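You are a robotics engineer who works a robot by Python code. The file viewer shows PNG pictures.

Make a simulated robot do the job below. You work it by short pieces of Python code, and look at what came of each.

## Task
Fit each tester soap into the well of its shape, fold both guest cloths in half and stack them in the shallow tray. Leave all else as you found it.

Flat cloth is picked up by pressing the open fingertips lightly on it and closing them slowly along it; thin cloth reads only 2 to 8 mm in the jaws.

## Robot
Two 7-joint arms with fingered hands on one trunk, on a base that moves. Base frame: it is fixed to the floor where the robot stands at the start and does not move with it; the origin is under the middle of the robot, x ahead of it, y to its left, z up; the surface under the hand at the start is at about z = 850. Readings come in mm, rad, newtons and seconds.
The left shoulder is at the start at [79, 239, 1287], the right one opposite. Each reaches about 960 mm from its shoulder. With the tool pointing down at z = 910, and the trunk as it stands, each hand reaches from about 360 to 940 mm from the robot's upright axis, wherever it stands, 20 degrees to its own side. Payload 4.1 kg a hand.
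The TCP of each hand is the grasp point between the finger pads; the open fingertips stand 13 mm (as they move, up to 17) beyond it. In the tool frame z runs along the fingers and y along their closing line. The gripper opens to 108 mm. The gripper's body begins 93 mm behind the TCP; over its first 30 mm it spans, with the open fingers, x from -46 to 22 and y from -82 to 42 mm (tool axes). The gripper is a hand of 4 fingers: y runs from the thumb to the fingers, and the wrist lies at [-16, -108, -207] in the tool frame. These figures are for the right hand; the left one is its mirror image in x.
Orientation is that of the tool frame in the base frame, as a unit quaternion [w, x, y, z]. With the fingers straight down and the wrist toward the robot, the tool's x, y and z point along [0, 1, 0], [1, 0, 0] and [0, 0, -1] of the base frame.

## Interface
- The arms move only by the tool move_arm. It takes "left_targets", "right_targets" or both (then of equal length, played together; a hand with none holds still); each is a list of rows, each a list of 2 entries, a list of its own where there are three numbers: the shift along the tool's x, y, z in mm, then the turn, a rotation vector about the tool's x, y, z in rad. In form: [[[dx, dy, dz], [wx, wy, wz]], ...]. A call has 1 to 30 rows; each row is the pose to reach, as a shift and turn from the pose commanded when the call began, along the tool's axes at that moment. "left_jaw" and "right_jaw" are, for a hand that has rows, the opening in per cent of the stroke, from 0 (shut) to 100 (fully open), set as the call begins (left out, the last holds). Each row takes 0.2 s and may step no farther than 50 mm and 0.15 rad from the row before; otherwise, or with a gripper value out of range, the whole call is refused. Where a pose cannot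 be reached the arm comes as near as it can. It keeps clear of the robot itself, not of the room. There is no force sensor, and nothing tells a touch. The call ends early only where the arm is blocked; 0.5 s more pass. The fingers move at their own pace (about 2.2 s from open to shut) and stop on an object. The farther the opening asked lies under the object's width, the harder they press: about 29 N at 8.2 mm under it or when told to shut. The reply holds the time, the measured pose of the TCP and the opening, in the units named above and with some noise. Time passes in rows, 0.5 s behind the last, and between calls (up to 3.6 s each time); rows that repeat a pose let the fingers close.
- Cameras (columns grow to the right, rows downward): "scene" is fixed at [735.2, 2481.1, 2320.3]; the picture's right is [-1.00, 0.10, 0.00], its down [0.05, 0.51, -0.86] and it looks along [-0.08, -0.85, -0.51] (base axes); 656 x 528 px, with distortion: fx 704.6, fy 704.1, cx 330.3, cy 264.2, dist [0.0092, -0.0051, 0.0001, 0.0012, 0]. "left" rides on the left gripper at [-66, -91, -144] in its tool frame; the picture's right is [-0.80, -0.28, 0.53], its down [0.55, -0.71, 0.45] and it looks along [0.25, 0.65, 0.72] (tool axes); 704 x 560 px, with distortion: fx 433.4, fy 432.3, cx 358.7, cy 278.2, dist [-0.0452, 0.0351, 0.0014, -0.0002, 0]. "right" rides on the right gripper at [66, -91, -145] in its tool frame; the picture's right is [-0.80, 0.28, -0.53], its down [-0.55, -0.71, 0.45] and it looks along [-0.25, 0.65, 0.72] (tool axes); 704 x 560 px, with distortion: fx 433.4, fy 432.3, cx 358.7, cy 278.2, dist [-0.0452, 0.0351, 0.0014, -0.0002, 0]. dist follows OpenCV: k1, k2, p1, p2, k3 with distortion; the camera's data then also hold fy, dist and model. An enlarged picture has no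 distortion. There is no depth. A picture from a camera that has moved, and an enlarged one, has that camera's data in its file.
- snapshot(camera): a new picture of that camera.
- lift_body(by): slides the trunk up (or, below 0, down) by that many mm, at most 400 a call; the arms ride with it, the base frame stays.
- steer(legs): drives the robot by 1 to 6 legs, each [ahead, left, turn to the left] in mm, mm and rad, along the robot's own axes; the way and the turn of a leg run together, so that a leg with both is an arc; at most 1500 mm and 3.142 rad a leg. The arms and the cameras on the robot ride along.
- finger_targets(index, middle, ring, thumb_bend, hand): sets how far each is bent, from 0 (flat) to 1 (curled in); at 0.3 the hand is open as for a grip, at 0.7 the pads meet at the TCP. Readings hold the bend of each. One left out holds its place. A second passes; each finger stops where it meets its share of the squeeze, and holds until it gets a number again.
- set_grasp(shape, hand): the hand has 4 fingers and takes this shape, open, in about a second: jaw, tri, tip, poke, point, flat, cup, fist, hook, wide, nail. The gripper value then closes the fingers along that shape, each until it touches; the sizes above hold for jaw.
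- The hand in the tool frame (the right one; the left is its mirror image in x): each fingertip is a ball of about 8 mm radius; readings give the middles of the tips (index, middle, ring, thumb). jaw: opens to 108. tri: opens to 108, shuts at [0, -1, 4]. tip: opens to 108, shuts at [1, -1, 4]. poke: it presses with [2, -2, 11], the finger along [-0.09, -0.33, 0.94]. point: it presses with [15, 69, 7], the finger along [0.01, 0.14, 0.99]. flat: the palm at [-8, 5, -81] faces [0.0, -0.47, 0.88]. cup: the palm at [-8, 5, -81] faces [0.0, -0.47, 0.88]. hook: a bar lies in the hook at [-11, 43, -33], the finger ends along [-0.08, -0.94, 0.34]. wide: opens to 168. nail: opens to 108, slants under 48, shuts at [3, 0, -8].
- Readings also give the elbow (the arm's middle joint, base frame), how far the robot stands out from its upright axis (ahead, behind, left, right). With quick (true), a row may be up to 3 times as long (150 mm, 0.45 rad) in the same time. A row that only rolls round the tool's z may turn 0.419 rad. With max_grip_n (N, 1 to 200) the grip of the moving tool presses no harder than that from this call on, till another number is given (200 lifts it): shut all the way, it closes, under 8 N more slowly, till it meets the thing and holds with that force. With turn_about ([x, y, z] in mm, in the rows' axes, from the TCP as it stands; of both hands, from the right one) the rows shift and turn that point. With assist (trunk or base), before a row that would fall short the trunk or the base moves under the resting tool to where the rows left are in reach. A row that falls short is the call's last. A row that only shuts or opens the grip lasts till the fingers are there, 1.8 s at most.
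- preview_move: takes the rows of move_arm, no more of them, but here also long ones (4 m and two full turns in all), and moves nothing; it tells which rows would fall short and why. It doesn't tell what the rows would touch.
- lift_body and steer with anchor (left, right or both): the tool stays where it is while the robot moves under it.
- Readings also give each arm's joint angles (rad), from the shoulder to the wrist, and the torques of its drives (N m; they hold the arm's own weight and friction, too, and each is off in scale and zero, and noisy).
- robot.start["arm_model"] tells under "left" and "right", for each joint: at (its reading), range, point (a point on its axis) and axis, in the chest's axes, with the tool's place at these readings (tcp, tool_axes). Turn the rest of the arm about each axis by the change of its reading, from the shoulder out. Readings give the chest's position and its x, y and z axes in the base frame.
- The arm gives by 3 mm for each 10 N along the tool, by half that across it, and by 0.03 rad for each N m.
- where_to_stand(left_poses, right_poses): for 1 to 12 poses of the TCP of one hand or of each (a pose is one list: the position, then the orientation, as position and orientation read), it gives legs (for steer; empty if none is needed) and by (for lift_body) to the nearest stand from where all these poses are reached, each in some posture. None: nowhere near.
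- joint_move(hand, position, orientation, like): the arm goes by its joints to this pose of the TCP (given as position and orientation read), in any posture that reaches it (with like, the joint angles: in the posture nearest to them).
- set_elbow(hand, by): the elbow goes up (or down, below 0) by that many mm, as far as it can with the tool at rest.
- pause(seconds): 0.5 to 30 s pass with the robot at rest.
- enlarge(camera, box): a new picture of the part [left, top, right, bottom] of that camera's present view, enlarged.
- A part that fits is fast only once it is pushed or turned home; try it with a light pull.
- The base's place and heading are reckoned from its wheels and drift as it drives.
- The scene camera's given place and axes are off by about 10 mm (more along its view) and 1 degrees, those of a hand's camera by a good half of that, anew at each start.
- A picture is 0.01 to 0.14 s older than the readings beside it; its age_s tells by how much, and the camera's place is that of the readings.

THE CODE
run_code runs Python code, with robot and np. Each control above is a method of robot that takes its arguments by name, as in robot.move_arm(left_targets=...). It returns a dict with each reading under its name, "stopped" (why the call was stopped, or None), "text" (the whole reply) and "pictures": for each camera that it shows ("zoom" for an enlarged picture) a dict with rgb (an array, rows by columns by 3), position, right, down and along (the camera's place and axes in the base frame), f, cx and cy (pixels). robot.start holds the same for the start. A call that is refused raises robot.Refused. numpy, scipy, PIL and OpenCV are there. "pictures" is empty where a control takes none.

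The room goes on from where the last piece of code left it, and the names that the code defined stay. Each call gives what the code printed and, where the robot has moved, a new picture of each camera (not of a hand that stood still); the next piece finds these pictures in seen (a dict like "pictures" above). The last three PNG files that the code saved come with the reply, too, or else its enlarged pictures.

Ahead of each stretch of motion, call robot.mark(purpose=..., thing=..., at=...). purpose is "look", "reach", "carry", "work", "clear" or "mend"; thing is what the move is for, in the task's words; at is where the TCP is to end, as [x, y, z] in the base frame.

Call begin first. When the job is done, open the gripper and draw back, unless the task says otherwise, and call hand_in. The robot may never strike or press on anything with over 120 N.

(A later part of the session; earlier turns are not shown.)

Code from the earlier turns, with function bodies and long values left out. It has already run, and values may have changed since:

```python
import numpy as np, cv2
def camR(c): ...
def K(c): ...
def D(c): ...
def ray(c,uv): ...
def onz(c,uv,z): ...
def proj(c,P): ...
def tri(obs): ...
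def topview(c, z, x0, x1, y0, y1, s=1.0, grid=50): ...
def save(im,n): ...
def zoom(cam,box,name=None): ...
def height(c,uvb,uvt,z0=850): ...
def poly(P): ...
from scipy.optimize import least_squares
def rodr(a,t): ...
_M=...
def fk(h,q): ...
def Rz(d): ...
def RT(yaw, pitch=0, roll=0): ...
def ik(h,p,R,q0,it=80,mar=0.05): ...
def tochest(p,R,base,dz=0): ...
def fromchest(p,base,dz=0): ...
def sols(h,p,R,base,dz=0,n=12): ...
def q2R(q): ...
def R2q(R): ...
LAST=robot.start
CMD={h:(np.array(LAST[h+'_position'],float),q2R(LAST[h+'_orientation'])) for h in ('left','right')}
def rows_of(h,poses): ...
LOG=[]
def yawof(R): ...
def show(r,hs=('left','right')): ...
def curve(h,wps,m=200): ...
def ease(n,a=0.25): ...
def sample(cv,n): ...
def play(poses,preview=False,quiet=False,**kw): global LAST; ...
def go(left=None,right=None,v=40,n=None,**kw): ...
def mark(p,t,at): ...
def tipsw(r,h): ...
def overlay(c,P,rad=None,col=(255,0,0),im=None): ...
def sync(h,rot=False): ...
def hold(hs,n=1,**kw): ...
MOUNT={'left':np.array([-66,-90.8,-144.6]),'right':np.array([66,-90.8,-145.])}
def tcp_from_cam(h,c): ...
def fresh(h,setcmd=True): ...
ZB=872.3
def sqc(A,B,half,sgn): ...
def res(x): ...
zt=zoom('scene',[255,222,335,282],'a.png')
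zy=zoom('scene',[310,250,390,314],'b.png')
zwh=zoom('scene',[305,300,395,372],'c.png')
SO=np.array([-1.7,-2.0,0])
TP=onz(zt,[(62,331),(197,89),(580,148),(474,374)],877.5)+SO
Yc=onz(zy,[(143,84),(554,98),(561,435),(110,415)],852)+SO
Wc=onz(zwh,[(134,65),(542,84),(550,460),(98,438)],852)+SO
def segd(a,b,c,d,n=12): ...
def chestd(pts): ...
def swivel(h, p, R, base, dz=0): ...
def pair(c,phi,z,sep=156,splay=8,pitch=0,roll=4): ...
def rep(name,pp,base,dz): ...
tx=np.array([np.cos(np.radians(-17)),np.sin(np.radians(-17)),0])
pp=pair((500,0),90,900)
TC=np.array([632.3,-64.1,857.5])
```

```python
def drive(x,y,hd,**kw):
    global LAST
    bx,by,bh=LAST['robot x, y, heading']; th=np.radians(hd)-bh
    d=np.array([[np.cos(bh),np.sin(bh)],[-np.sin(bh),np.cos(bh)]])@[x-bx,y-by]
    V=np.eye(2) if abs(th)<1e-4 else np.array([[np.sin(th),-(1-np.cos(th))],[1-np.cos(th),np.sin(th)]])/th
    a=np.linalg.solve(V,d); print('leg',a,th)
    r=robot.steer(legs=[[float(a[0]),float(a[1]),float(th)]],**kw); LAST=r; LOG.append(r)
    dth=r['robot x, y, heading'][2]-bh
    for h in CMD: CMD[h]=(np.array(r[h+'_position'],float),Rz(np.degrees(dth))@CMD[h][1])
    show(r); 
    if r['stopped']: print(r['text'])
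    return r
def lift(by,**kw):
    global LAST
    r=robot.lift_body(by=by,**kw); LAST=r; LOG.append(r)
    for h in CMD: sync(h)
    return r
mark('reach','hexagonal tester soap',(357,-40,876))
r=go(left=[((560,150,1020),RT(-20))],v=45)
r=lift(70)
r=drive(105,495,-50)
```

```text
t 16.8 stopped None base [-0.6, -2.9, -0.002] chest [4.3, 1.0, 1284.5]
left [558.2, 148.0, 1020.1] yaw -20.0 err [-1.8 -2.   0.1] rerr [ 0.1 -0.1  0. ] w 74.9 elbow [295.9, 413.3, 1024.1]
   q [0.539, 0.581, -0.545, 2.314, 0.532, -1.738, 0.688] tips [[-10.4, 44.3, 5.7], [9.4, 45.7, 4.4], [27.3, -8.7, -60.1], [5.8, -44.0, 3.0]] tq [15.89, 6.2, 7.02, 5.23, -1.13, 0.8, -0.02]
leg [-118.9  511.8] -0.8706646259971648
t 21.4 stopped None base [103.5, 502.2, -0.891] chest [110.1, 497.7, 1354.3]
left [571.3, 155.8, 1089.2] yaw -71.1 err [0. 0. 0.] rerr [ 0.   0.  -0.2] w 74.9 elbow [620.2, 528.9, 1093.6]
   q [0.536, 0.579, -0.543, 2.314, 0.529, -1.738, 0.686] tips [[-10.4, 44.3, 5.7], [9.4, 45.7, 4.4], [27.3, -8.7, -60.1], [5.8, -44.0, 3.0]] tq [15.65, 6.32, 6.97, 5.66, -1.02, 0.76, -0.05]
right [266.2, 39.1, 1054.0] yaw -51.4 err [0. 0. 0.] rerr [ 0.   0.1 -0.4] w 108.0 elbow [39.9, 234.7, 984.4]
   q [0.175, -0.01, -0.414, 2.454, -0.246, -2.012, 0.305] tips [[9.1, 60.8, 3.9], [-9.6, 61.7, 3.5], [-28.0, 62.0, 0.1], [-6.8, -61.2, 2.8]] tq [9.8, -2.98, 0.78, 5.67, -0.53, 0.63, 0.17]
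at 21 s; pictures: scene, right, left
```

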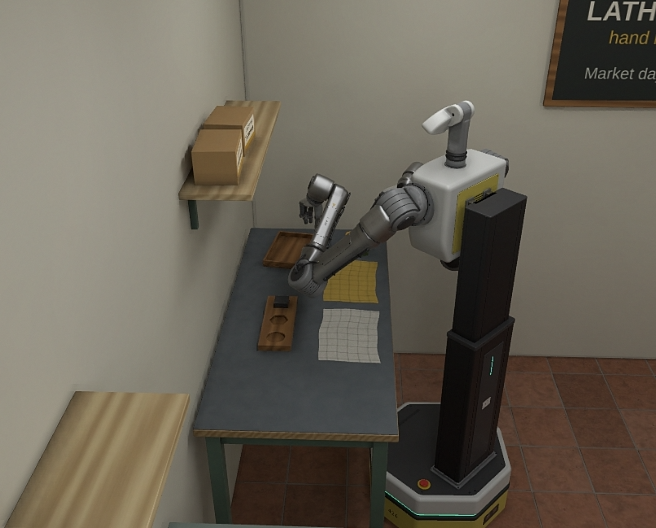

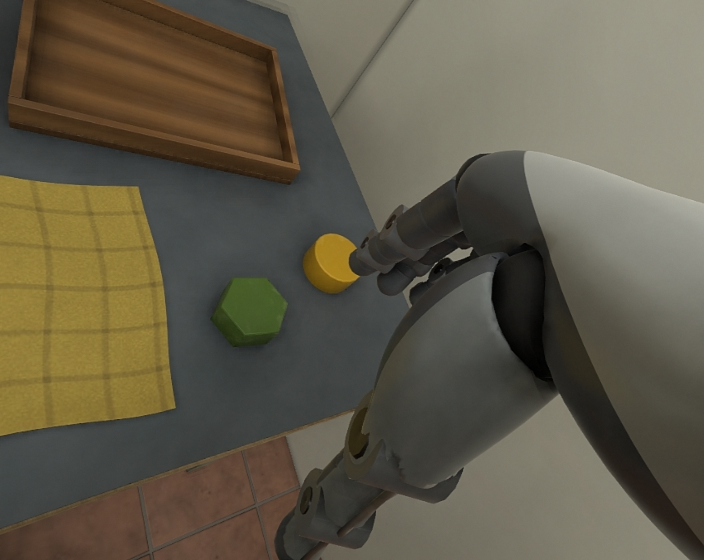

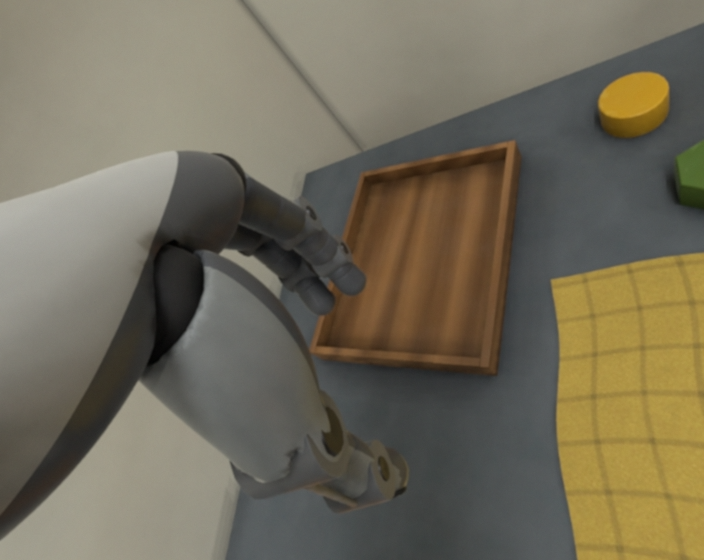

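```python
A1=dict(seen)
save(topview(A1['right'],878,280,820,-280,200,1.6),'a.png')
save(topview(A1['left'],878,280,820,-280,200,1.6),'b.png')
zg=zoom('right',[195,220,375,364],'c.png')
```

```text
at 21 s; pictures: a.png, b.png, c.png
```

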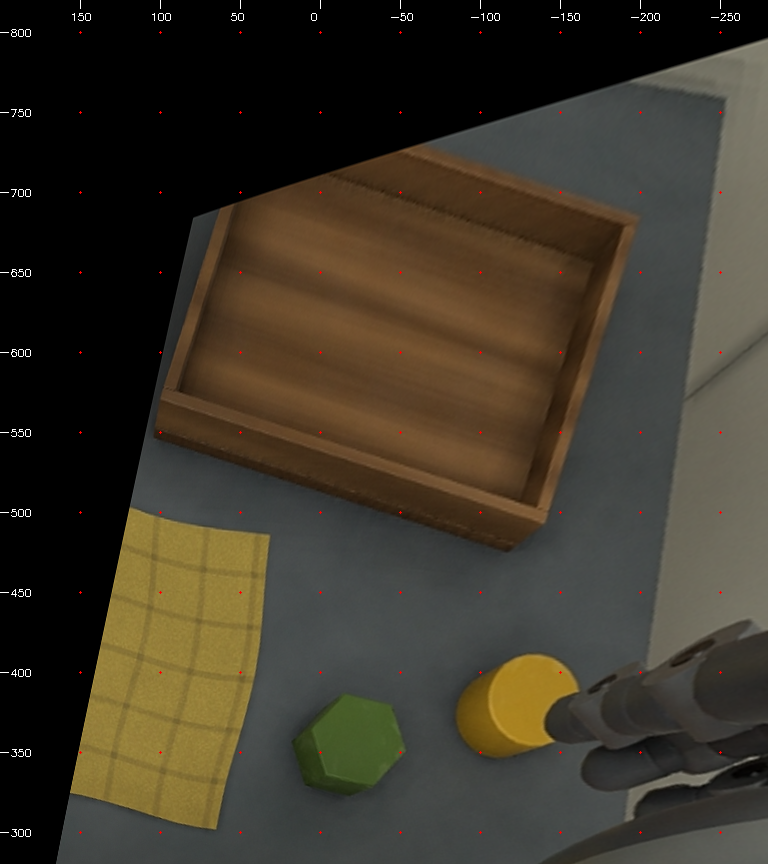

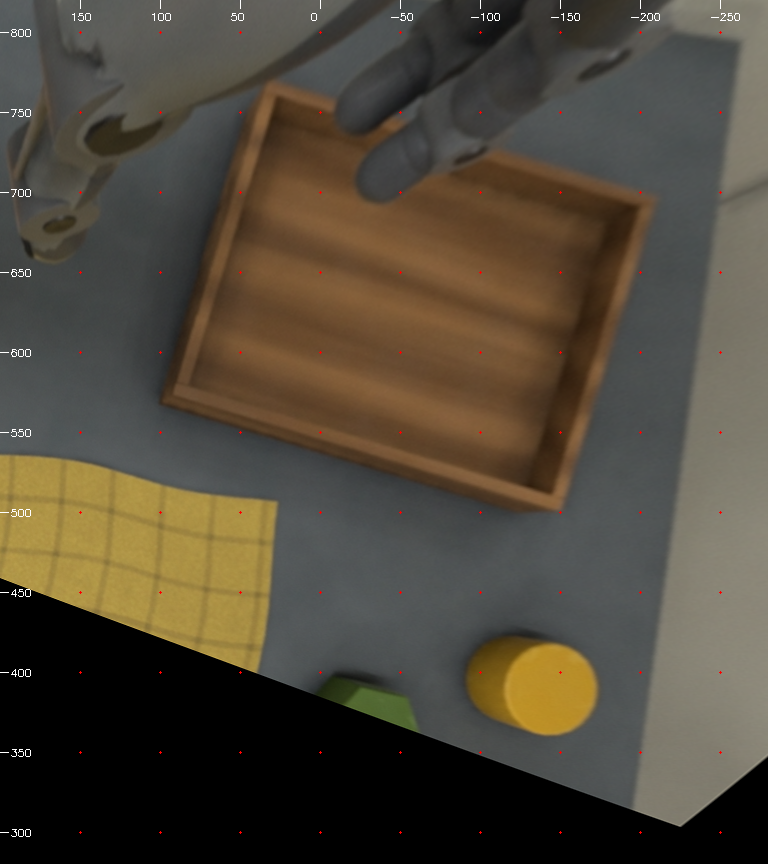

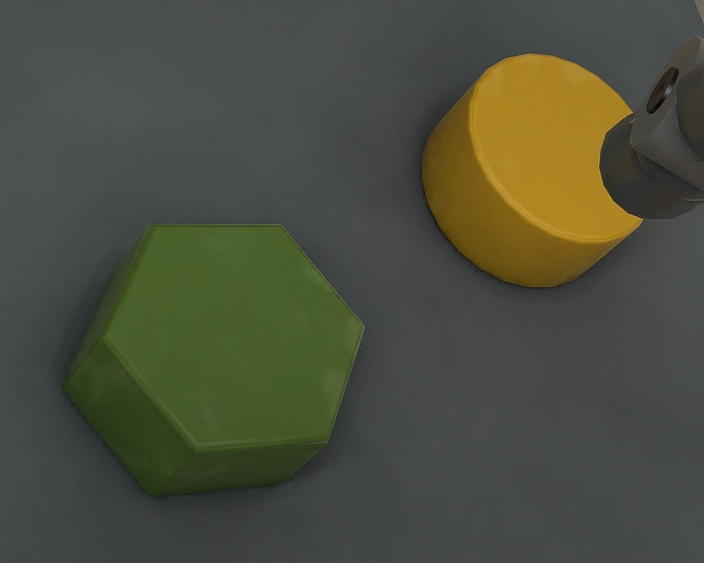

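```python
kw=dict(left=[((470,60,1040),RT(-72)),((372,-24,970),RT(-72)),((361,-33,935),RT(-72))],right=[((85,-30,1060),RT(-68))],v=42)
r=go(preview=True,**kw)
if 'every row is in reach' in r['text']:
    r=go(left_jaw=78,**kw)
    c=fresh('left',False); za=zoom('left',[330,300,560,484],'a.png')
```

```text
right hand would fall short: row 4, 5, 6, 7, 8, 9, 10 (row 4: the arm would meet the robot's body; short by 10.0 mm and 0.017 rad; another posture of the arm reaches the last pose; with assist the robot looks for a place from which the rows are in reach)
left fingertips at the last pose, as now bent (base frame): [[366.0, -75.0, 931.0], [384.0, -70.0, 932.0], [385.0, -14.0, 996.0], [353.0, 14.0, 933.0]]
right fingertips at the last pose, as now bent (base frame): [[116.0, -80.0, 1057.0], [99.0, -88.0, 1057.0], [82.0, -95.0, 1061.0], [56.0, 27.0, 1059.0]]
at 21 s; pictures: scene
```

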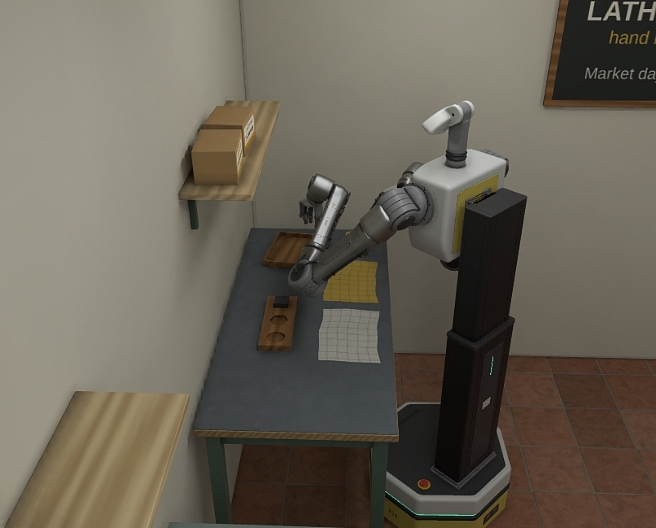

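```python
kw=dict(left=[((470,60,1040),RT(-72)),((372,-24,970),RT(-72)),((361,-33,935),RT(-72))],right=[((200,-40,1040),RT(-58)),((95,-95,1030),RT(-68))],v=42)
r=go(preview=True,**kw)
if 'every row is in reach' in r['text']:
    r=go(left_jaw=78,**kw)
    c=fresh('left',False); za=zoom('left',[330,300,560,484],'a.png')
```

```text
every row is in reach
left fingertips at the last pose, as now bent (base frame): [[366.0, -75.0, 931.0], [384.0, -70.0, 932.0], [385.0, -14.0, 996.0], [353.0, 14.0, 933.0]]
right fingertips at the last pose, as now bent (base frame): [[125.0, -145.0, 1027.0], [108.0, -153.0, 1027.0], [91.0, -160.0, 1031.0], [66.0, -38.0, 1029.0]]
t 24.5 stopped None base [103.5, 502.1, -0.891] chest [110.1, 497.0, 1355.0]
left [358.4, -31.6, 936.0] yaw -72.3 err [-2.6  1.4  1. ] rerr [ 0.2  0.  -0.3] w 86.4 elbow [497.8, 370.7, 1077.0]
   q [0.738, 0.117, -1.129, 1.632, 0.168, -1.408, 1.03] tips [[-9.4, 49.8, 5.4], [9.7, 49.2, 4.0], [27.3, -8.7, -60.1], [6.3, -49.4, 3.3]] tq [17.71, -2.36, 7.2, 7.35, -1.35, 0.56, -0.04]
right [95.2, -92.6, 1030.7] yaw -68.3 err [0.2 2.4 0.7] rerr [ 0.  -0.1 -0.3] w 108.0 elbow [-110.9, 185.5, 995.3]
   q [0.016, 0.346, 0.052, 2.449, 0.14, -1.847, 0.436] tips [[9.1, 60.8, 3.9], [-9.6, 61.7, 3.5], [-28.0, 62.0, 0.1], [-6.8, -61.2, 2.8]] tq [7.82, 6.4, 3.85, 6.94, -0.76, 0.56, 0.17]
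left now [358.1 -31.1 936.4] yaw -72.3 vs cmd [-2.9  1.9  1.4]
at 25 s; pictures: scene, right, left, a.png
```

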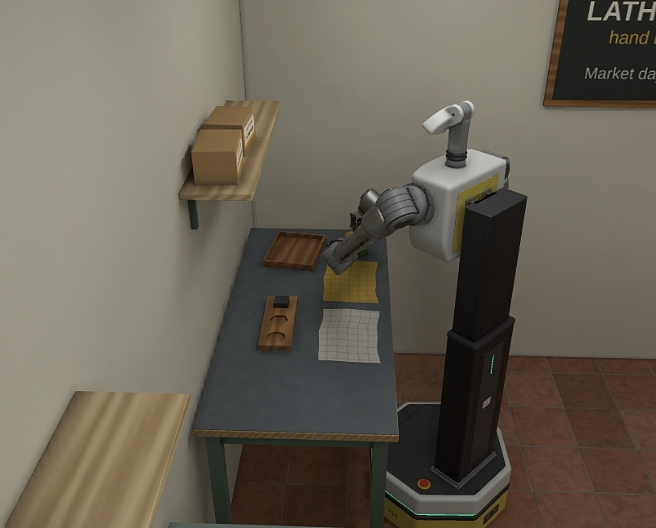

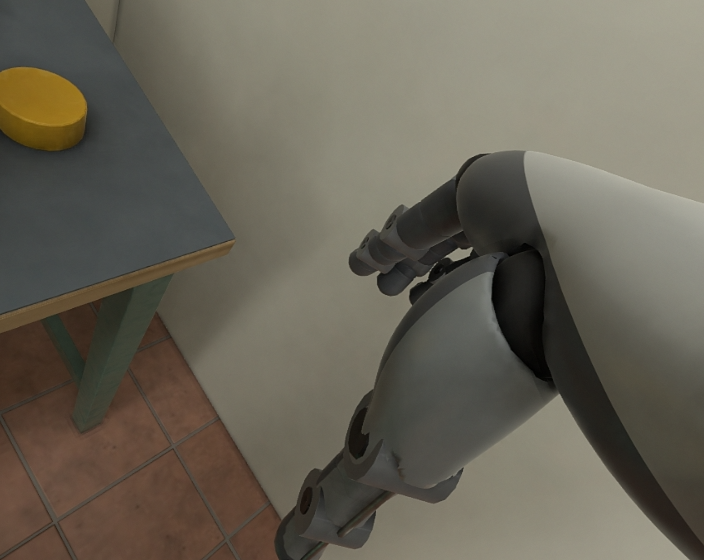

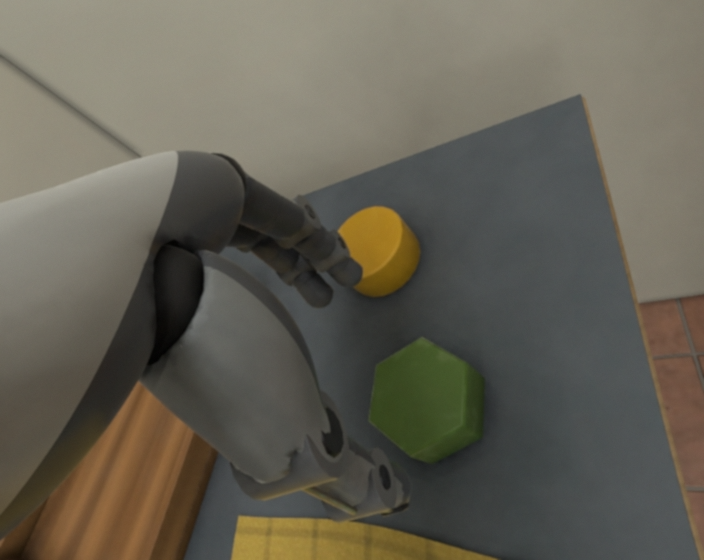

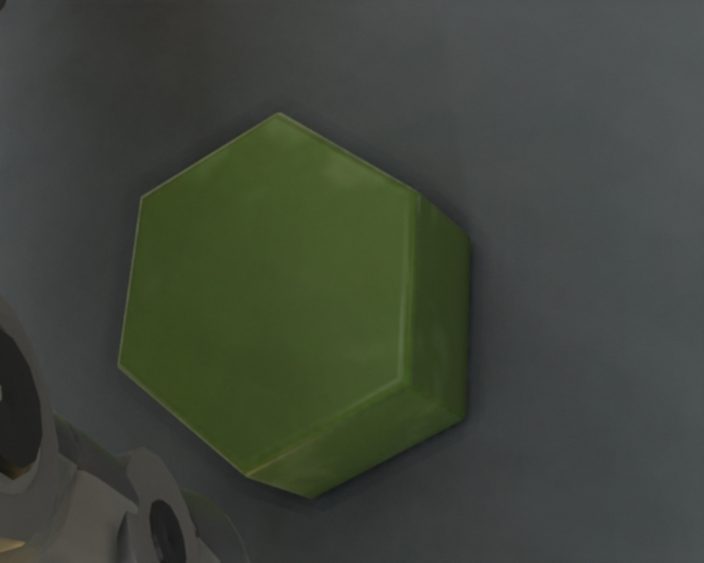

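```python
P=onz(za,[(279,112),(417,190),(406,385),(246,476),(118,366),(141,197)],878); poly(P)
d=P-P.mean(0); ang=np.degrees(np.arctan2(d[:,1],d[:,0])); print(ang,np.linalg.norm(d,axis=1), np.mean(ang%60))
print(height(za,(467,418),(406,385)))
zy_=zoom('left',[315,190,445,310],'a.png')
```

```text
[[351.5 -65.  878. ]
 [328.8 -44.7 878. ]
 [335.8 -14.4 878. ]
 [364.5  -4.6 878. ]
 [387.5 -25.7 878. ]
 [381.  -55.7 878. ]] 
 c [358.2 -35.  878. ] len [30.4 31.1 30.3 31.2 30.7 31. ] ang [ 138.2   76.9   18.8  -42.5 -102.2 -162.5]
[-102.6 -161.8  137.3   78.3   17.6  -42.1] [30.7 30.9 30.4 31.  30.8 30.8] 17.774537417381087
(array([335.5, -14.2, 850. ]), np.float64(28.8), np.float64(0.17058223423179195))
at 25 s; pictures: a.png
```

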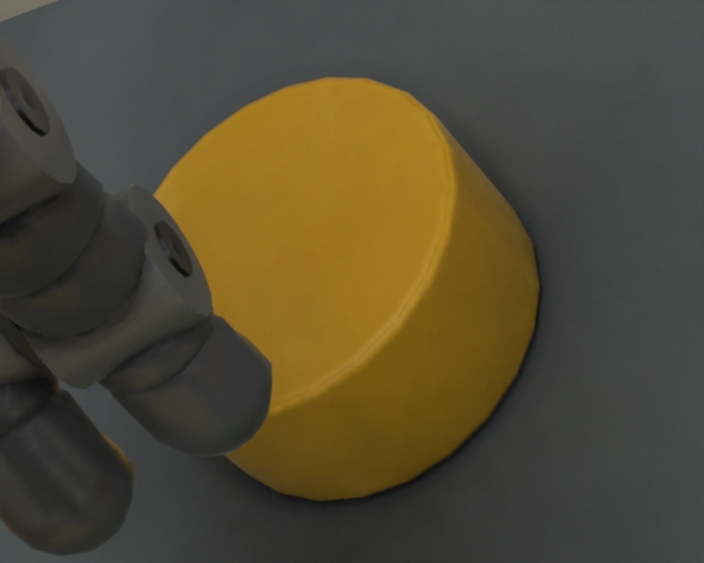

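```python
def circ(P):
    A=np.c_[2*P[:,0],2*P[:,1],np.ones(len(P))]; s=np.linalg.lstsq(A,(P[:,:2]**2).sum(1),rcond=None)[0]; return s[:2],np.sqrt(s[2]+s[0]**2+s[1]**2)
print('yellow',circ(onz(zy_,[(155,193),(203,136),(283,87),(367,78),(437,120),(457,195),(434,275),(365,363),(272,412)],878)))
fresh('left')
r=go(left=[((357.7,-33.5,905),RT(-71.9)),((357.7,-33.5,876),RT(-71.9))],v=25,left_jaw=72)
e=np.array(r['left_position'])-CMD['left'][0]
if np.abs(e).max()<3:
    r=hold(['left'],1,left_jaw=0,max_grip_n=12)
    c=fresh('left',False); za=zoom('left',[290,275,480,445],'a.png')
```

```text
yellow (array([ 385.1, -145.5]), np.float64(29.052729356269253))
left now [358.1 -31.1 936.4] yaw -72.3 vs cmd [-2.9  1.9  1.4]
t 25.6 stopped None base [103.5, 502.1, -0.891] chest [110.0, 496.9, 1355.5]
left [359.9, -32.4, 875.4] yaw -72.3 err [ 2.2  1.1 -0.6] rerr [ 0.3  0.1 -0.4] w 79.3 elbow [486.9, 381.0, 1064.8]
   q [0.689, 0.103, -1.182, 1.492, 0.113, -1.258, 1.052] tips [[-8.3, 45.5, 5.1], [9.4, 46.3, 3.9], [27.3, -8.7, -60.1], [5.3, -45.8, 2.5]] tq [17.01, -2.76, 6.68, 7.61, -1.48, 0.53, 0.02]
t 27.3 stopped None base [103.5, 502.1, -0.891] chest [110.0, 496.9, 1355.4]
left [360.1, -32.7, 875.9] yaw -72.3 err [ 2.4  0.8 -0.1] rerr [ 0.2  0.  -0.4] w 51.2 elbow [486.9, 381.0, 1064.8]
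   q [0.689, 0.105, -1.182, 1.494, 0.113, -1.258, 1.052] tips [[-10.0, 31.3, 5.0], [8.7, 32.8, 5.3], [27.3, -8.7, -60.1], [4.4, -37.0, 3.2]] tq [17.73, -3.63, 6.23, 7.26, -1.23, 0.39, -0.02]
left now [361.8 -33.  875.2] yaw -72.3 vs cmd [ 4.1  0.5 -0.8]
at 27 s; pictures: scene, left, a.png
```

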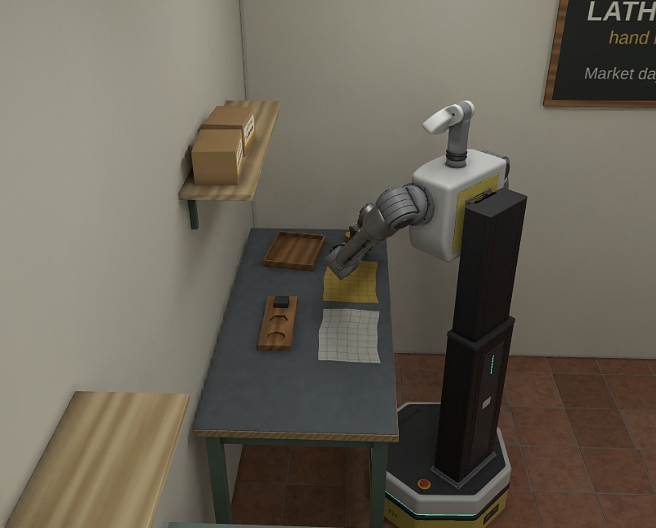

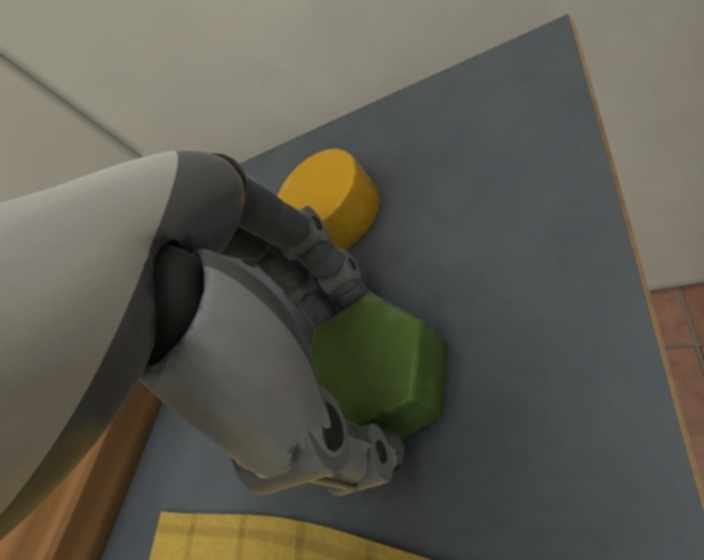

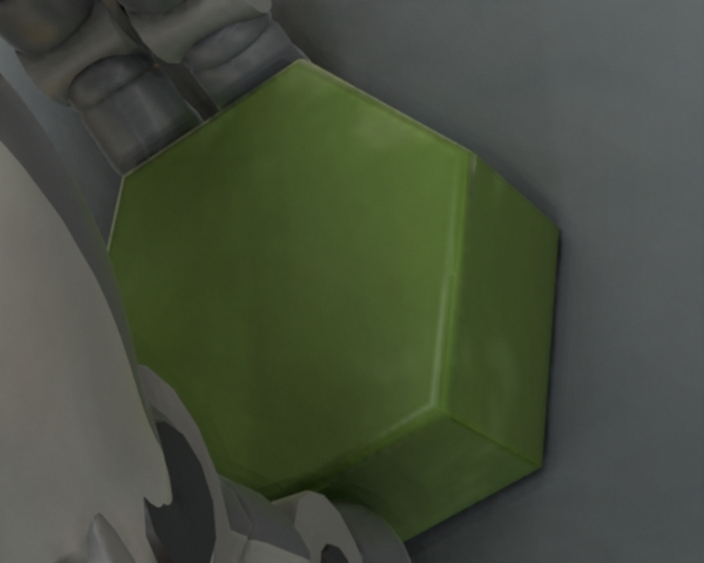

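```python
def fithex(P,Rr=30.8):
    # consecutive vertices, clockwise seen from above
    def res(x): 
        a=x[2]-np.arange(len(P))*np.pi/3; return (np.c_[x[0]+x[3]*np.cos(a),x[1]+x[3]*np.sin(a)]-P[:,:2]).ravel()
    best=min((least_squares(res,[P[:,0].mean(),P[:,1].mean(),a0,Rr]) for a0 in np.arange(6)),key=lambda s:s.cost+(1e3 if s.x[3]<0 else 0))
    return best.x[:2],np.degrees(best.x[2]),best.x[3],np.abs(best.fun).max()
hc,ha,hr,he=fithex(onz(za,[(122,177),(302,58),(476,154),(443,410)],878.3)); print(hc,ha,hr,he)
p,Rm=tcp_from_cam('left',za); off=Rm.T@(np.r_[hc,878.3]-p); dyaw=(ha-30-yawof(Rm)+30)%60-30; print(off,dyaw)
fresh('left'); p=CMD['left'][0]
Rw=RT(-37.6-dyaw); tgt=np.array([719,443,906.])-Rw@np.r_[off[:2],0]; print(tgt)
mark('carry','hexagonal tester soap',(tgt[0],tgt[1],887))
kw=dict(left=[((p[0]+4,p[1]+6,920),RT(-71)),((540,200,975),RT(-55)),(tgt+[-12,-14,40],Rw),(tgt,Rw)],v=42)
r=go(preview=True,**kw)
if 'every row is in reach' in r['text']:
    r=go(**kw)
    c=fresh('left',False); za=zoom('left',[300,270,520,470],'a.png'); zb_=zoom('scene',[257,297,301,333],'b.png')
```

```text
[358.3 -34.1] -42.813021445333845 30.614137524054666 0.48614998320040215
[-3.7 -0.1 -3.1] -0.4638238189238706
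left now [361.8 -33.  875.2] yaw -72.3 vs cmd [ 4.1  0.5 -0.8]
[721.3 445.9 906. ]
every row is in reach
left fingertips at the last pose, as now bent (base frame): [[742.0, 418.0, 902.0], [755.0, 432.0, 902.0], [733.0, 471.0, 967.0], [696.0, 471.0, 904.0]]
t 32.5 stopped None base [103.5, 502.2, -0.891] chest [111.5, 499.4, 1352.9]
left [722.4, 444.1, 907.4] yaw -37.3 err [ 1.1 -1.8  1.4] rerr [-0.2 -0.1 -0.1] w 47.2 elbow [560.5, 850.8, 1172.4]
   q [-0.286, 1.096, -0.394, 2.203, 0.187, -1.007, 1.145] tips [[-9.8, 30.8, 4.4], [8.6, 31.5, 5.1], [27.5, -3.9, -70.8], [3.7, -33.8, 2.6]] tq [5.27, 14.3, 7.91, 6.6, -1.39, 0.43, 0.01]
left now [723.3 444.4 907.7] yaw -37.3 vs cmd [ 2.1 -1.5  1.7]
at 33 s; pictures: scene, left, a.png, b.png
```

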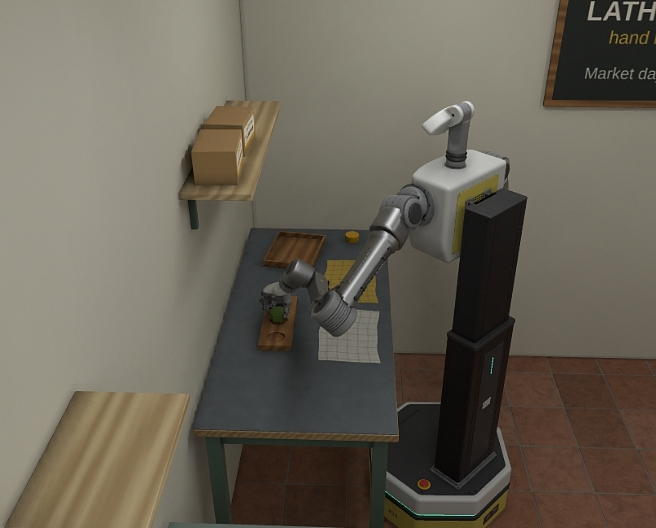

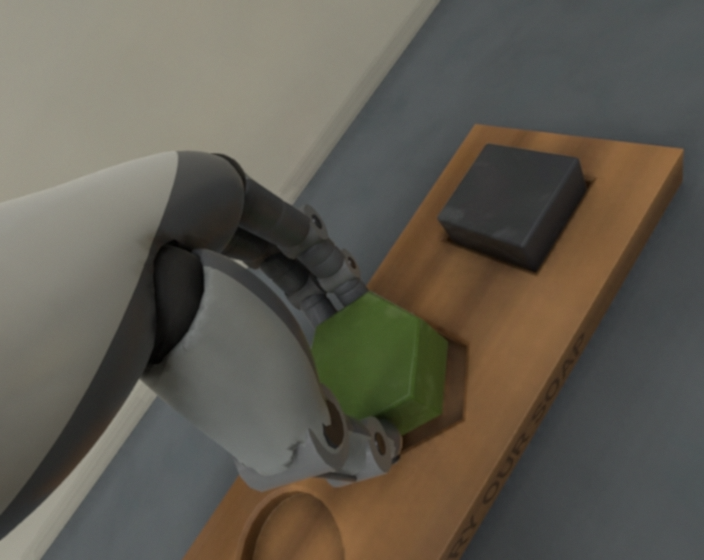

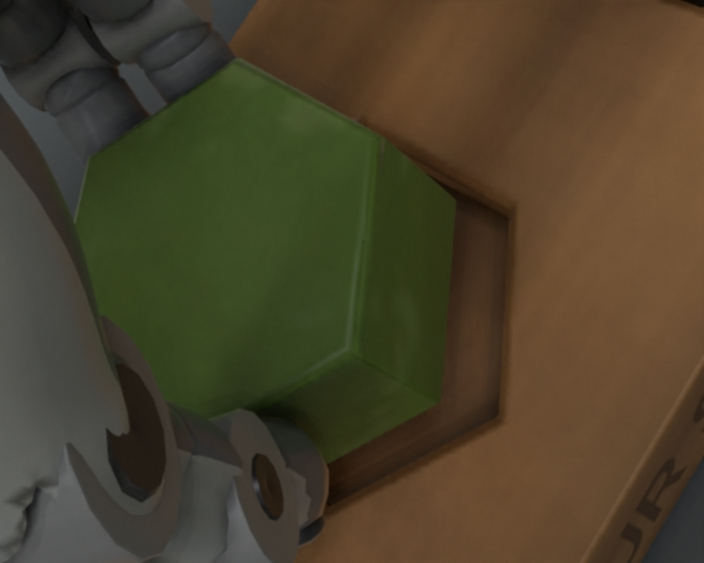

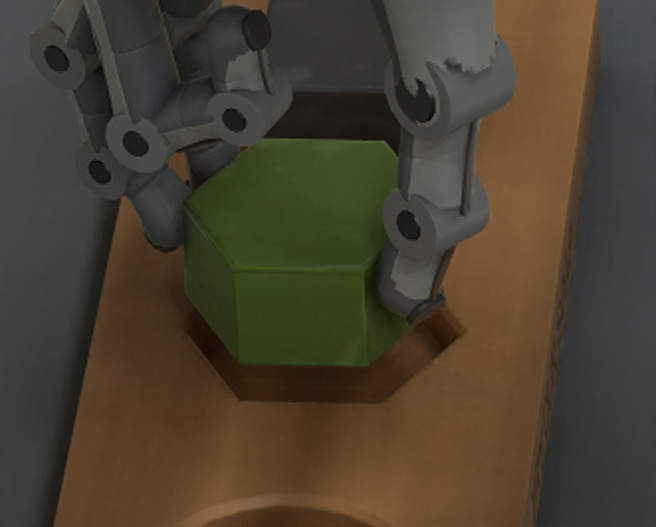

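```python
L4=c
p,Rm=tcp_from_cam('left',za); zt_=p[2]+3.1
hs=fithex(onz(za,[(89,156),(238,58),(385,138),(355,354)],zt_)); print('soap',hs)
hw=fithex(onz(za,[(358,116),(518,205),(505,420)],ZB)); print('well',hw)
hs2=fithex(onz(zb_,[(367,268),(235,268),(183,201),(261,139),(386,141)][::-1],zt_)); print('soap scene',hs2)
hs2=fithex(onz(zb_,[(367,268),(235,268),(183,201),(261,139),(386,141)],zt_)); print('soap scene',hs2)
hw2=fithex(onz(zb_,[(469,331),(386,404),(237,402),(179,325)],ZB)); print('well scene',hw2)
poly(onz(L4,[(474,124),(684,149)],ZB))
zrw=zoom('left',[220,470,370,560]); save(zrw['rgb'],'a.png')
```

```text
soap (array([721.9, 440.5]), np.float64(-8.166099019268293), np.float64(30.49957405264976), np.float64(0.569532487886022))
well (array([721. , 438.2]), np.float64(-67.5677159197901), np.float64(34.881690015520576), np.float64(0.5790549807527441))
soap scene (array([728.8, 440.3]), np.float64(291.1134579953953), np.float64(7.772418882310788), np.float64(30.758038808835863))
soap scene (array([721.1, 441.3]), np.float64(112.65678508495353), np.float64(30.924934358558207), np.float64(0.5005347374984694))
well scene (array([719.7, 438.6]), np.float64(172.54822766136874), np.float64(35.287408461147386), np.float64(0.2803081780758703))
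[[755.6 284.2 872.3]
 [647.2 298.8 872.3]] 
 c [701.4 291.5 872.3] len [109.4 109.4] ang [172.3  -7.7]
at 33 s; pictures: a.png
```

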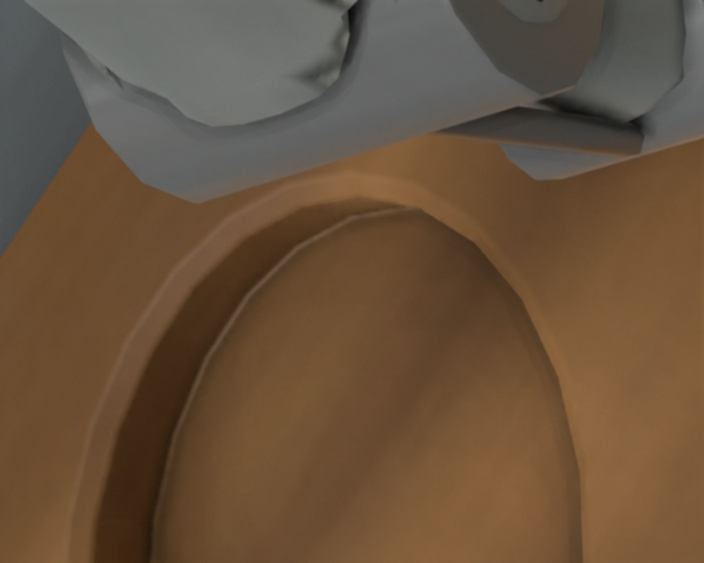

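```python
print('round well',circ(onz(zrw,[(70,550),(98,410),(165,277),(240,200),(345,170),(440,195),(520,275),(575,410),(588,530)],ZB)))
fresh('left')
p=CMD['left'][0]+[-1.1,-2.2,0]; R=Rz(0.3)@CMD['left'][1]
r=play({'left':[((p[0],p[1],z),R) for z in (904,900,896,892,888.5,886.3)]})
c=fresh('left',False); za=zoom('left',[300,270,520,470],'a.png'); zb_=zoom('scene',[257,297,301,333],'b.png')
```

```text
round well (array([735. , 535.8]), np.float64(32.27235837407526))
left now [723.3 444.4 907.7] yaw -37.3 vs cmd [ 2.1 -1.5  1.7]
t 34.2 stopped None base [103.5, 502.1, -0.891] chest [109.8, 500.2, 1353.4]
left [721.9, 444.3, 886.9] yaw -37.3 err [-0.3  2.1  0.6] rerr [-0.2 -0.1 -0.4] w 47.2 elbow [554.4, 847.5, 1157.9]
   q [-0.281, 1.054, -0.417, 2.154, 0.152, -0.979, 1.134] tips [[-9.8, 30.8, 4.4], [8.6, 31.5, 5.1], [27.5, -3.9, -70.8], [3.7, -33.8, 2.6]] tq [2.89, 13.23, 6.74, 5.46, -0.97, 0.05, -0.07]
left now [720.7 443.3 887.8] yaw -37.4 vs cmd [-1.5  1.1  1.5]
at 34 s; pictures: scene, left, a.png, b.png
```

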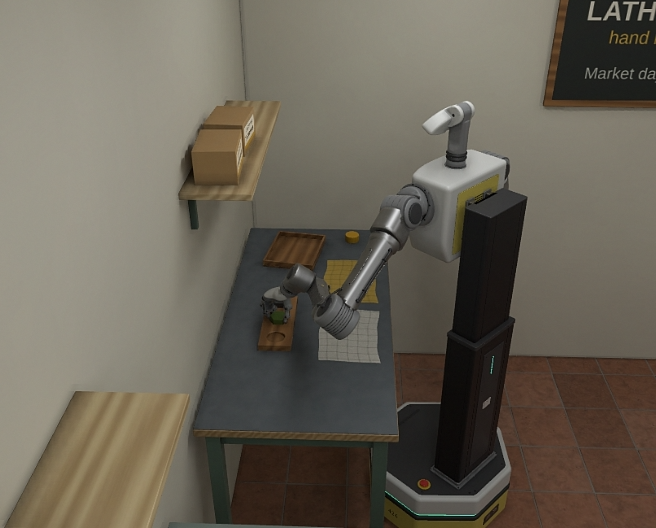

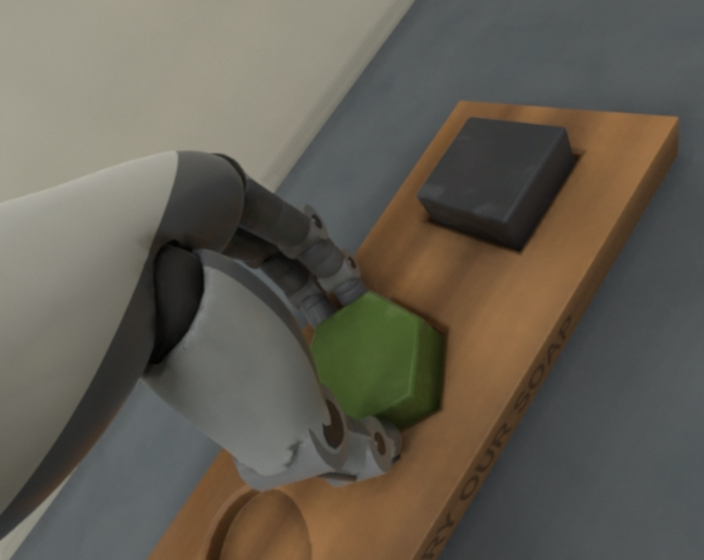

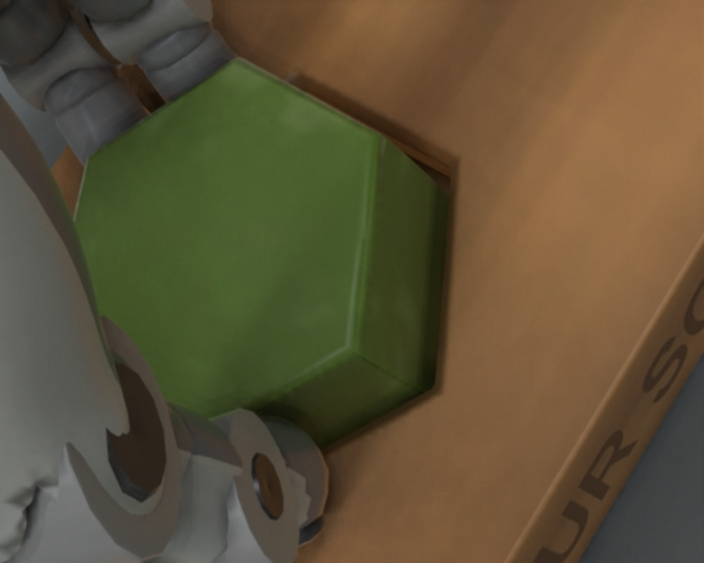

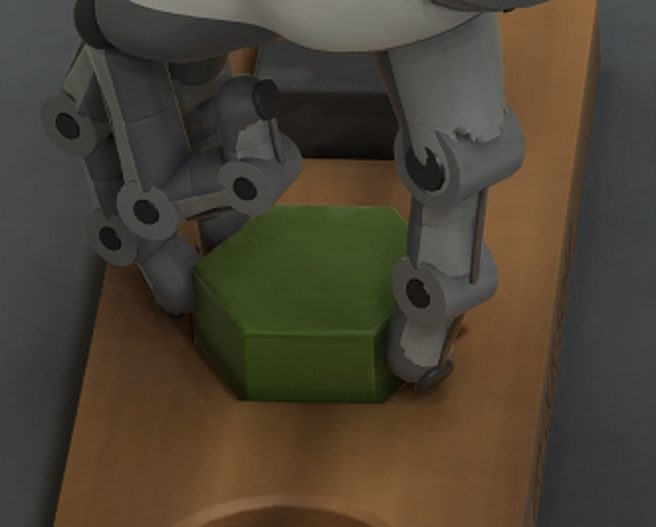

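```python
mark('clear','hexagonal tester soap',(715,436,940))
r=hold(['left'],1,left_jaw=70,quiet=True)
p=CMD['left'][0]
mark('reach','round tester soap',(385,-144,876))
kw=dict(left=[((p[0]-3,p[1]-3,935),RT(-38)),((560,170,985),RT(-60)),((395,-128,960),RT(-78)),((385,-144,925),RT(-78))],v=44)
r=go(preview=True,**kw)
if 'every row is in reach' in r['text']:
    r=go(left_jaw=80,**kw)
    c=fresh('left',False); za=zoom('left',[330,300,560,484],'a.png'); zb_=zoom('scene',[257,290,301,333],'b.png')
```

```text
every row is in reach
left fingertips at the last pose, as now bent (base frame): [[382.0, -189.0, 919.0], [402.0, -185.0, 920.0], [407.0, -128.0, 984.0], [378.0, -96.0, 921.0]]
t 41.4 stopped None base [103.5, 502.1, -0.891] chest [108.5, 496.0, 1353.7]
left [382.2, -143.4, 924.6] yaw -78.1 err [-2.8  0.6 -0.4] rerr [-0.1 -0.2 -0.1] w 88.0 elbow [469.9, 298.2, 1133.3]
   q [0.949, -0.021, -1.094, 1.133, 0.354, -1.082, 0.857] tips [[-9.7, 50.5, 4.8], [9.5, 50.5, 3.9], [27.4, -7.5, -59.3], [5.9, -51.1, 3.3]] tq [21.22, -1.12, 6.88, 6.84, -1.32, 0.67, -0.04]
left now [ 382.1 -142.7  925.1] yaw -78.2 vs cmd [-2.9  1.3  0.1]
at 41 s; pictures: scene, left, a.png, b.png
```

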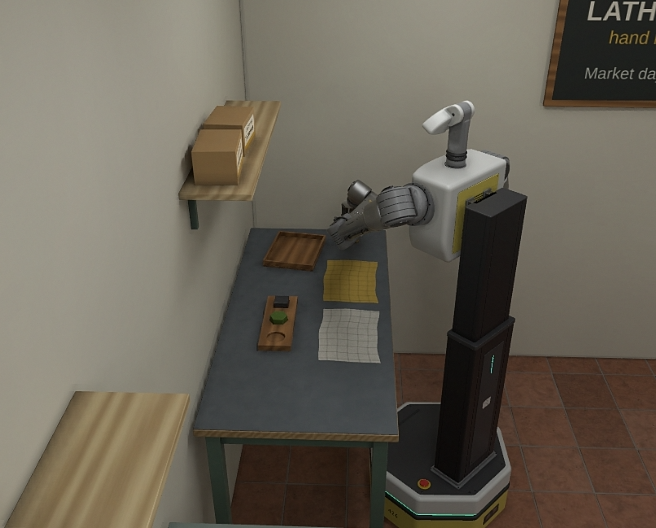

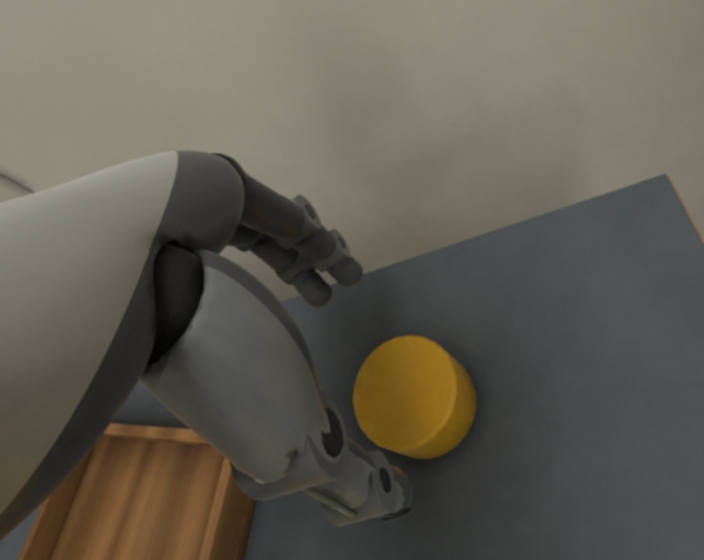

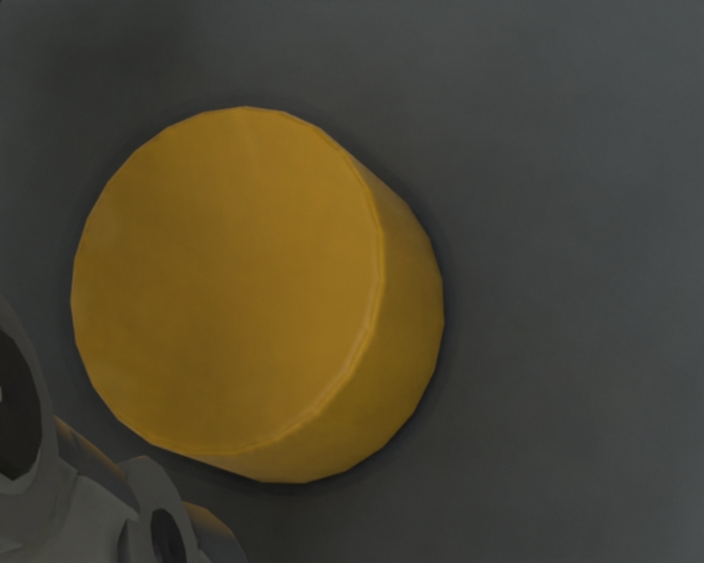

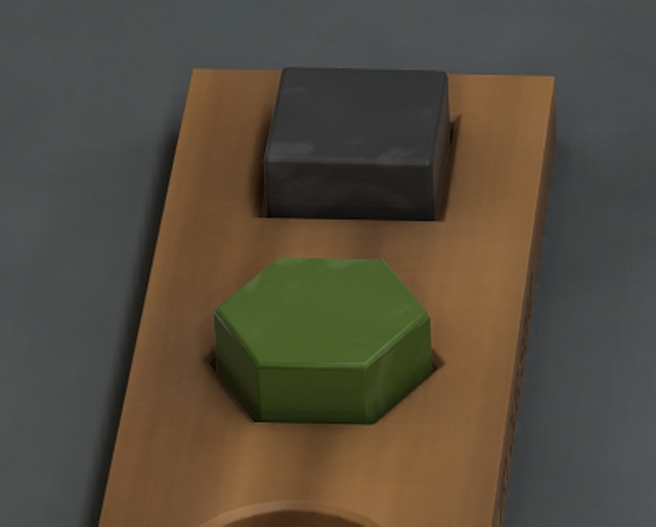

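```python
yc,yr=circ(onz(za,[(70,300),(88,216),(165,128),(245,106),(322,128),(372,190),(384,280),(352,372),(280,440),(195,456),(120,418)],878)); print(yc,yr)
fresh('left')
t=yc+np.array([-0.3,1.5])+np.array([-1.3,0.5])
r=go(left=[((t[0],t[1],900),RT(-78)),((t[0],t[1],876.5),RT(-78))],v=25,left_jaw=76)
e=np.array(r['left_position'])-np.r_[yc,876.5]; print(e)
if np.abs(e).max()<4:
    r=hold(['left'],1,left_jaw=0,max_grip_n=12)
    c=fresh('left',False); za=zoom('left',[290,275,480,445],'a.png')
```

```text
[ 384.5 -146.8] 29.00158191532062
left now [ 382.1 -142.7  925.1] yaw -78.2 vs cmd [-2.9  1.3  0.1]
t 42.5 stopped None base [103.5, 502.1, -0.891] chest [109.8, 496.1, 1355.7]
left [384.6, -143.8, 873.6] yaw -78.1 err [ 1.7  1.  -2.9] rerr [-0.1 -0.2 -0.1] w 82.7 elbow [467.5, 291.3, 1139.4]
   q [0.983, -0.023, -1.271, 0.995, 0.408, -0.911, 0.965] tips [[-9.9, 48.7, 4.8], [10.2, 48.2, 3.9], [27.4, -7.5, -59.3], [6.6, -49.2, 3.7]] tq [21.25, -0.7, 6.73, 5.52, -1.31, 0.49, 0.04]
[ 0.1  3.  -2.9]
t 44.2 stopped None base [103.5, 502.1, -0.891] chest [109.7, 496.4, 1355.7]
left [384.5, -143.4, 873.9] yaw -78.1 err [ 1.6  1.4 -2.6] rerr [-0.1 -0.2 -0.1] w 52.5 elbow [467.5, 291.3, 1139.4]
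   q [0.981, -0.023, -1.269, 0.997, 0.408, -0.911, 0.965] tips [[-8.8, 33.9, 3.1], [9.4, 34.4, 4.3], [27.3, -7.8, -61.3], [2.9, -35.0, 3.5]] tq [21.58, -0.83, 6.65, 5.39, -1.18, 0.62, 0.0]
left now [ 385.  -143.4  874.3] yaw -78.1 vs cmd [ 2.1  1.3 -2.2]
at 44 s; pictures: scene, left, a.png
```

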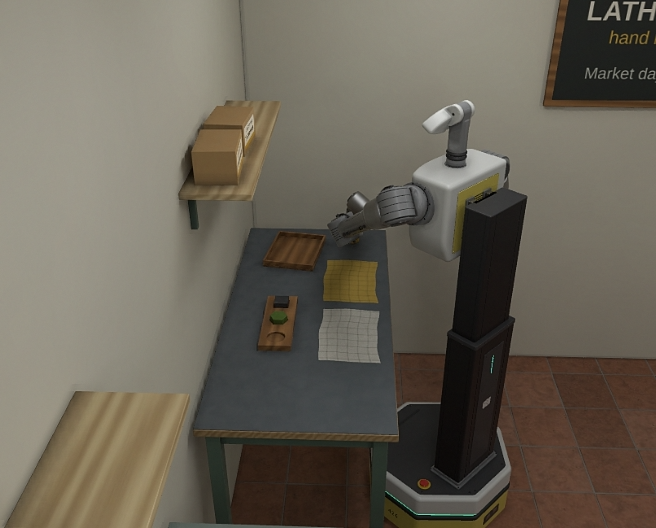

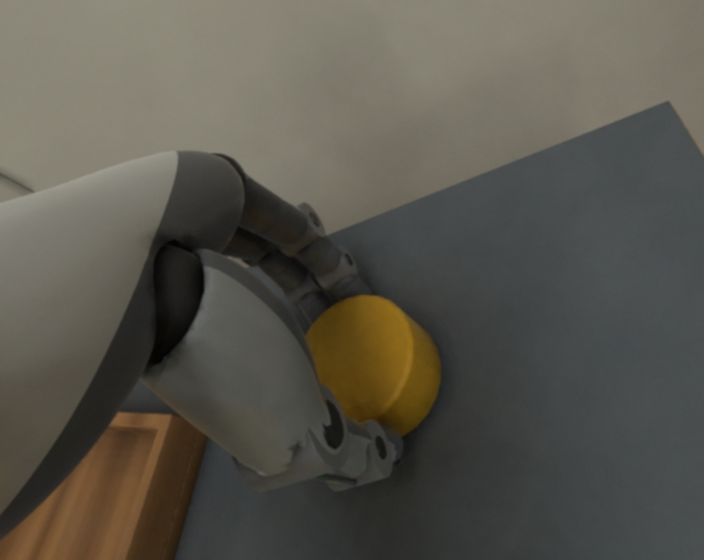

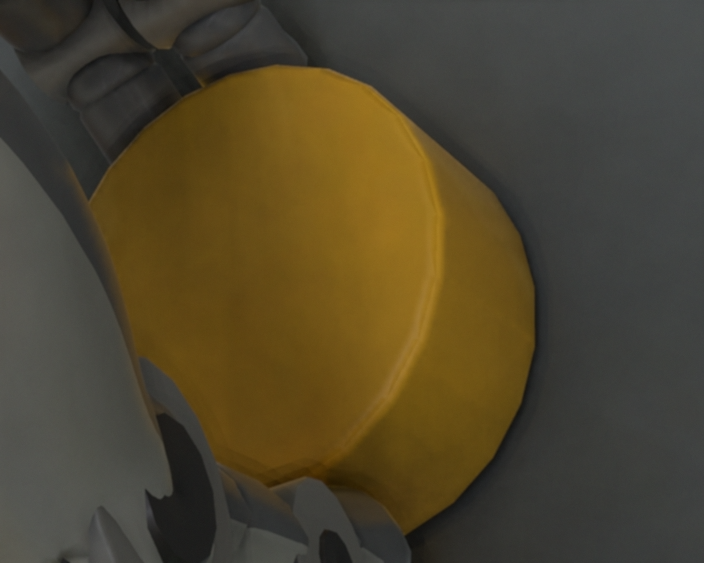

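```python
yc,yr=circ(onz(za,[(90,202),(150,123),(277,65),(372,85),(425,150),(444,240),(425,345),(385,420),(325,470)],878.3)); 
p,Rm=tcp_from_cam('left',za); off=Rm.T@(np.r_[yc,878.3]-p); print(yc,yr,off)
fresh('left'); p=CMD['left'][0]
Rw=RT(-22); tgt=np.array([734.4,536.8,904.])-Rw@np.r_[off[:2],0]; print(tgt)
mark('carry','round tester soap',(tgt[0],tgt[1],886))
kw=dict(left=[((p[0]+3,p[1]+8,920),RT(-77)),((540,200,985),RT(-52)),(tgt+[-14,-16,48],Rw),(tgt,Rw)],v=44)
r=go(preview=True,**kw)
if 'every row is in reach' in r['text']:
    r=go(**kw)
    c=fresh('left',False); za=zoom('left',[300,270,520,470],'a.png'); zb_=zoom('scene',[254,313,298,349],'b.png')
```

```text
[ 384.9 -146.1] 28.917841278495406 [-0.6  2.6 -4. ]
left now [ 385.  -143.4  874.3] yaw -78.1 vs cmd [ 2.1  1.3 -2.2]
[732.2 538.4 904. ]
every row is in reach
left fingertips at the last pose, as now bent (base frame): [[762.0, 515.0, 901.0], [768.0, 532.0, 901.0], [736.0, 564.0, 967.0], [702.0, 552.0, 902.0]]
t 50.2 stopped None base [103.5, 502.2, -0.891] chest [110.0, 500.2, 1353.5]
left [730.9, 536.1, 906.2] yaw -22.2 err [-1.3 -2.3  2.2] rerr [ 0.2 -0.1 -0.2] w 50.4 elbow [591.7, 878.3, 1287.2]
   q [-0.438, 1.421, -0.532, 2.194, -0.024, -0.906, 1.78] tips [[-9.2, 32.7, 4.4], [10.8, 33.3, 4.5], [27.3, -3.5, -70.5], [2.9, -35.0, 3.5]] tq [2.96, 15.75, 7.38, 4.9, -1.12, -0.06, -0.01]
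left now [731.  537.7 903.9] yaw -22.1 vs cmd [-1.2 -0.6 -0.1]
at 50 s; pictures: scene, left, a.png, b.png
```

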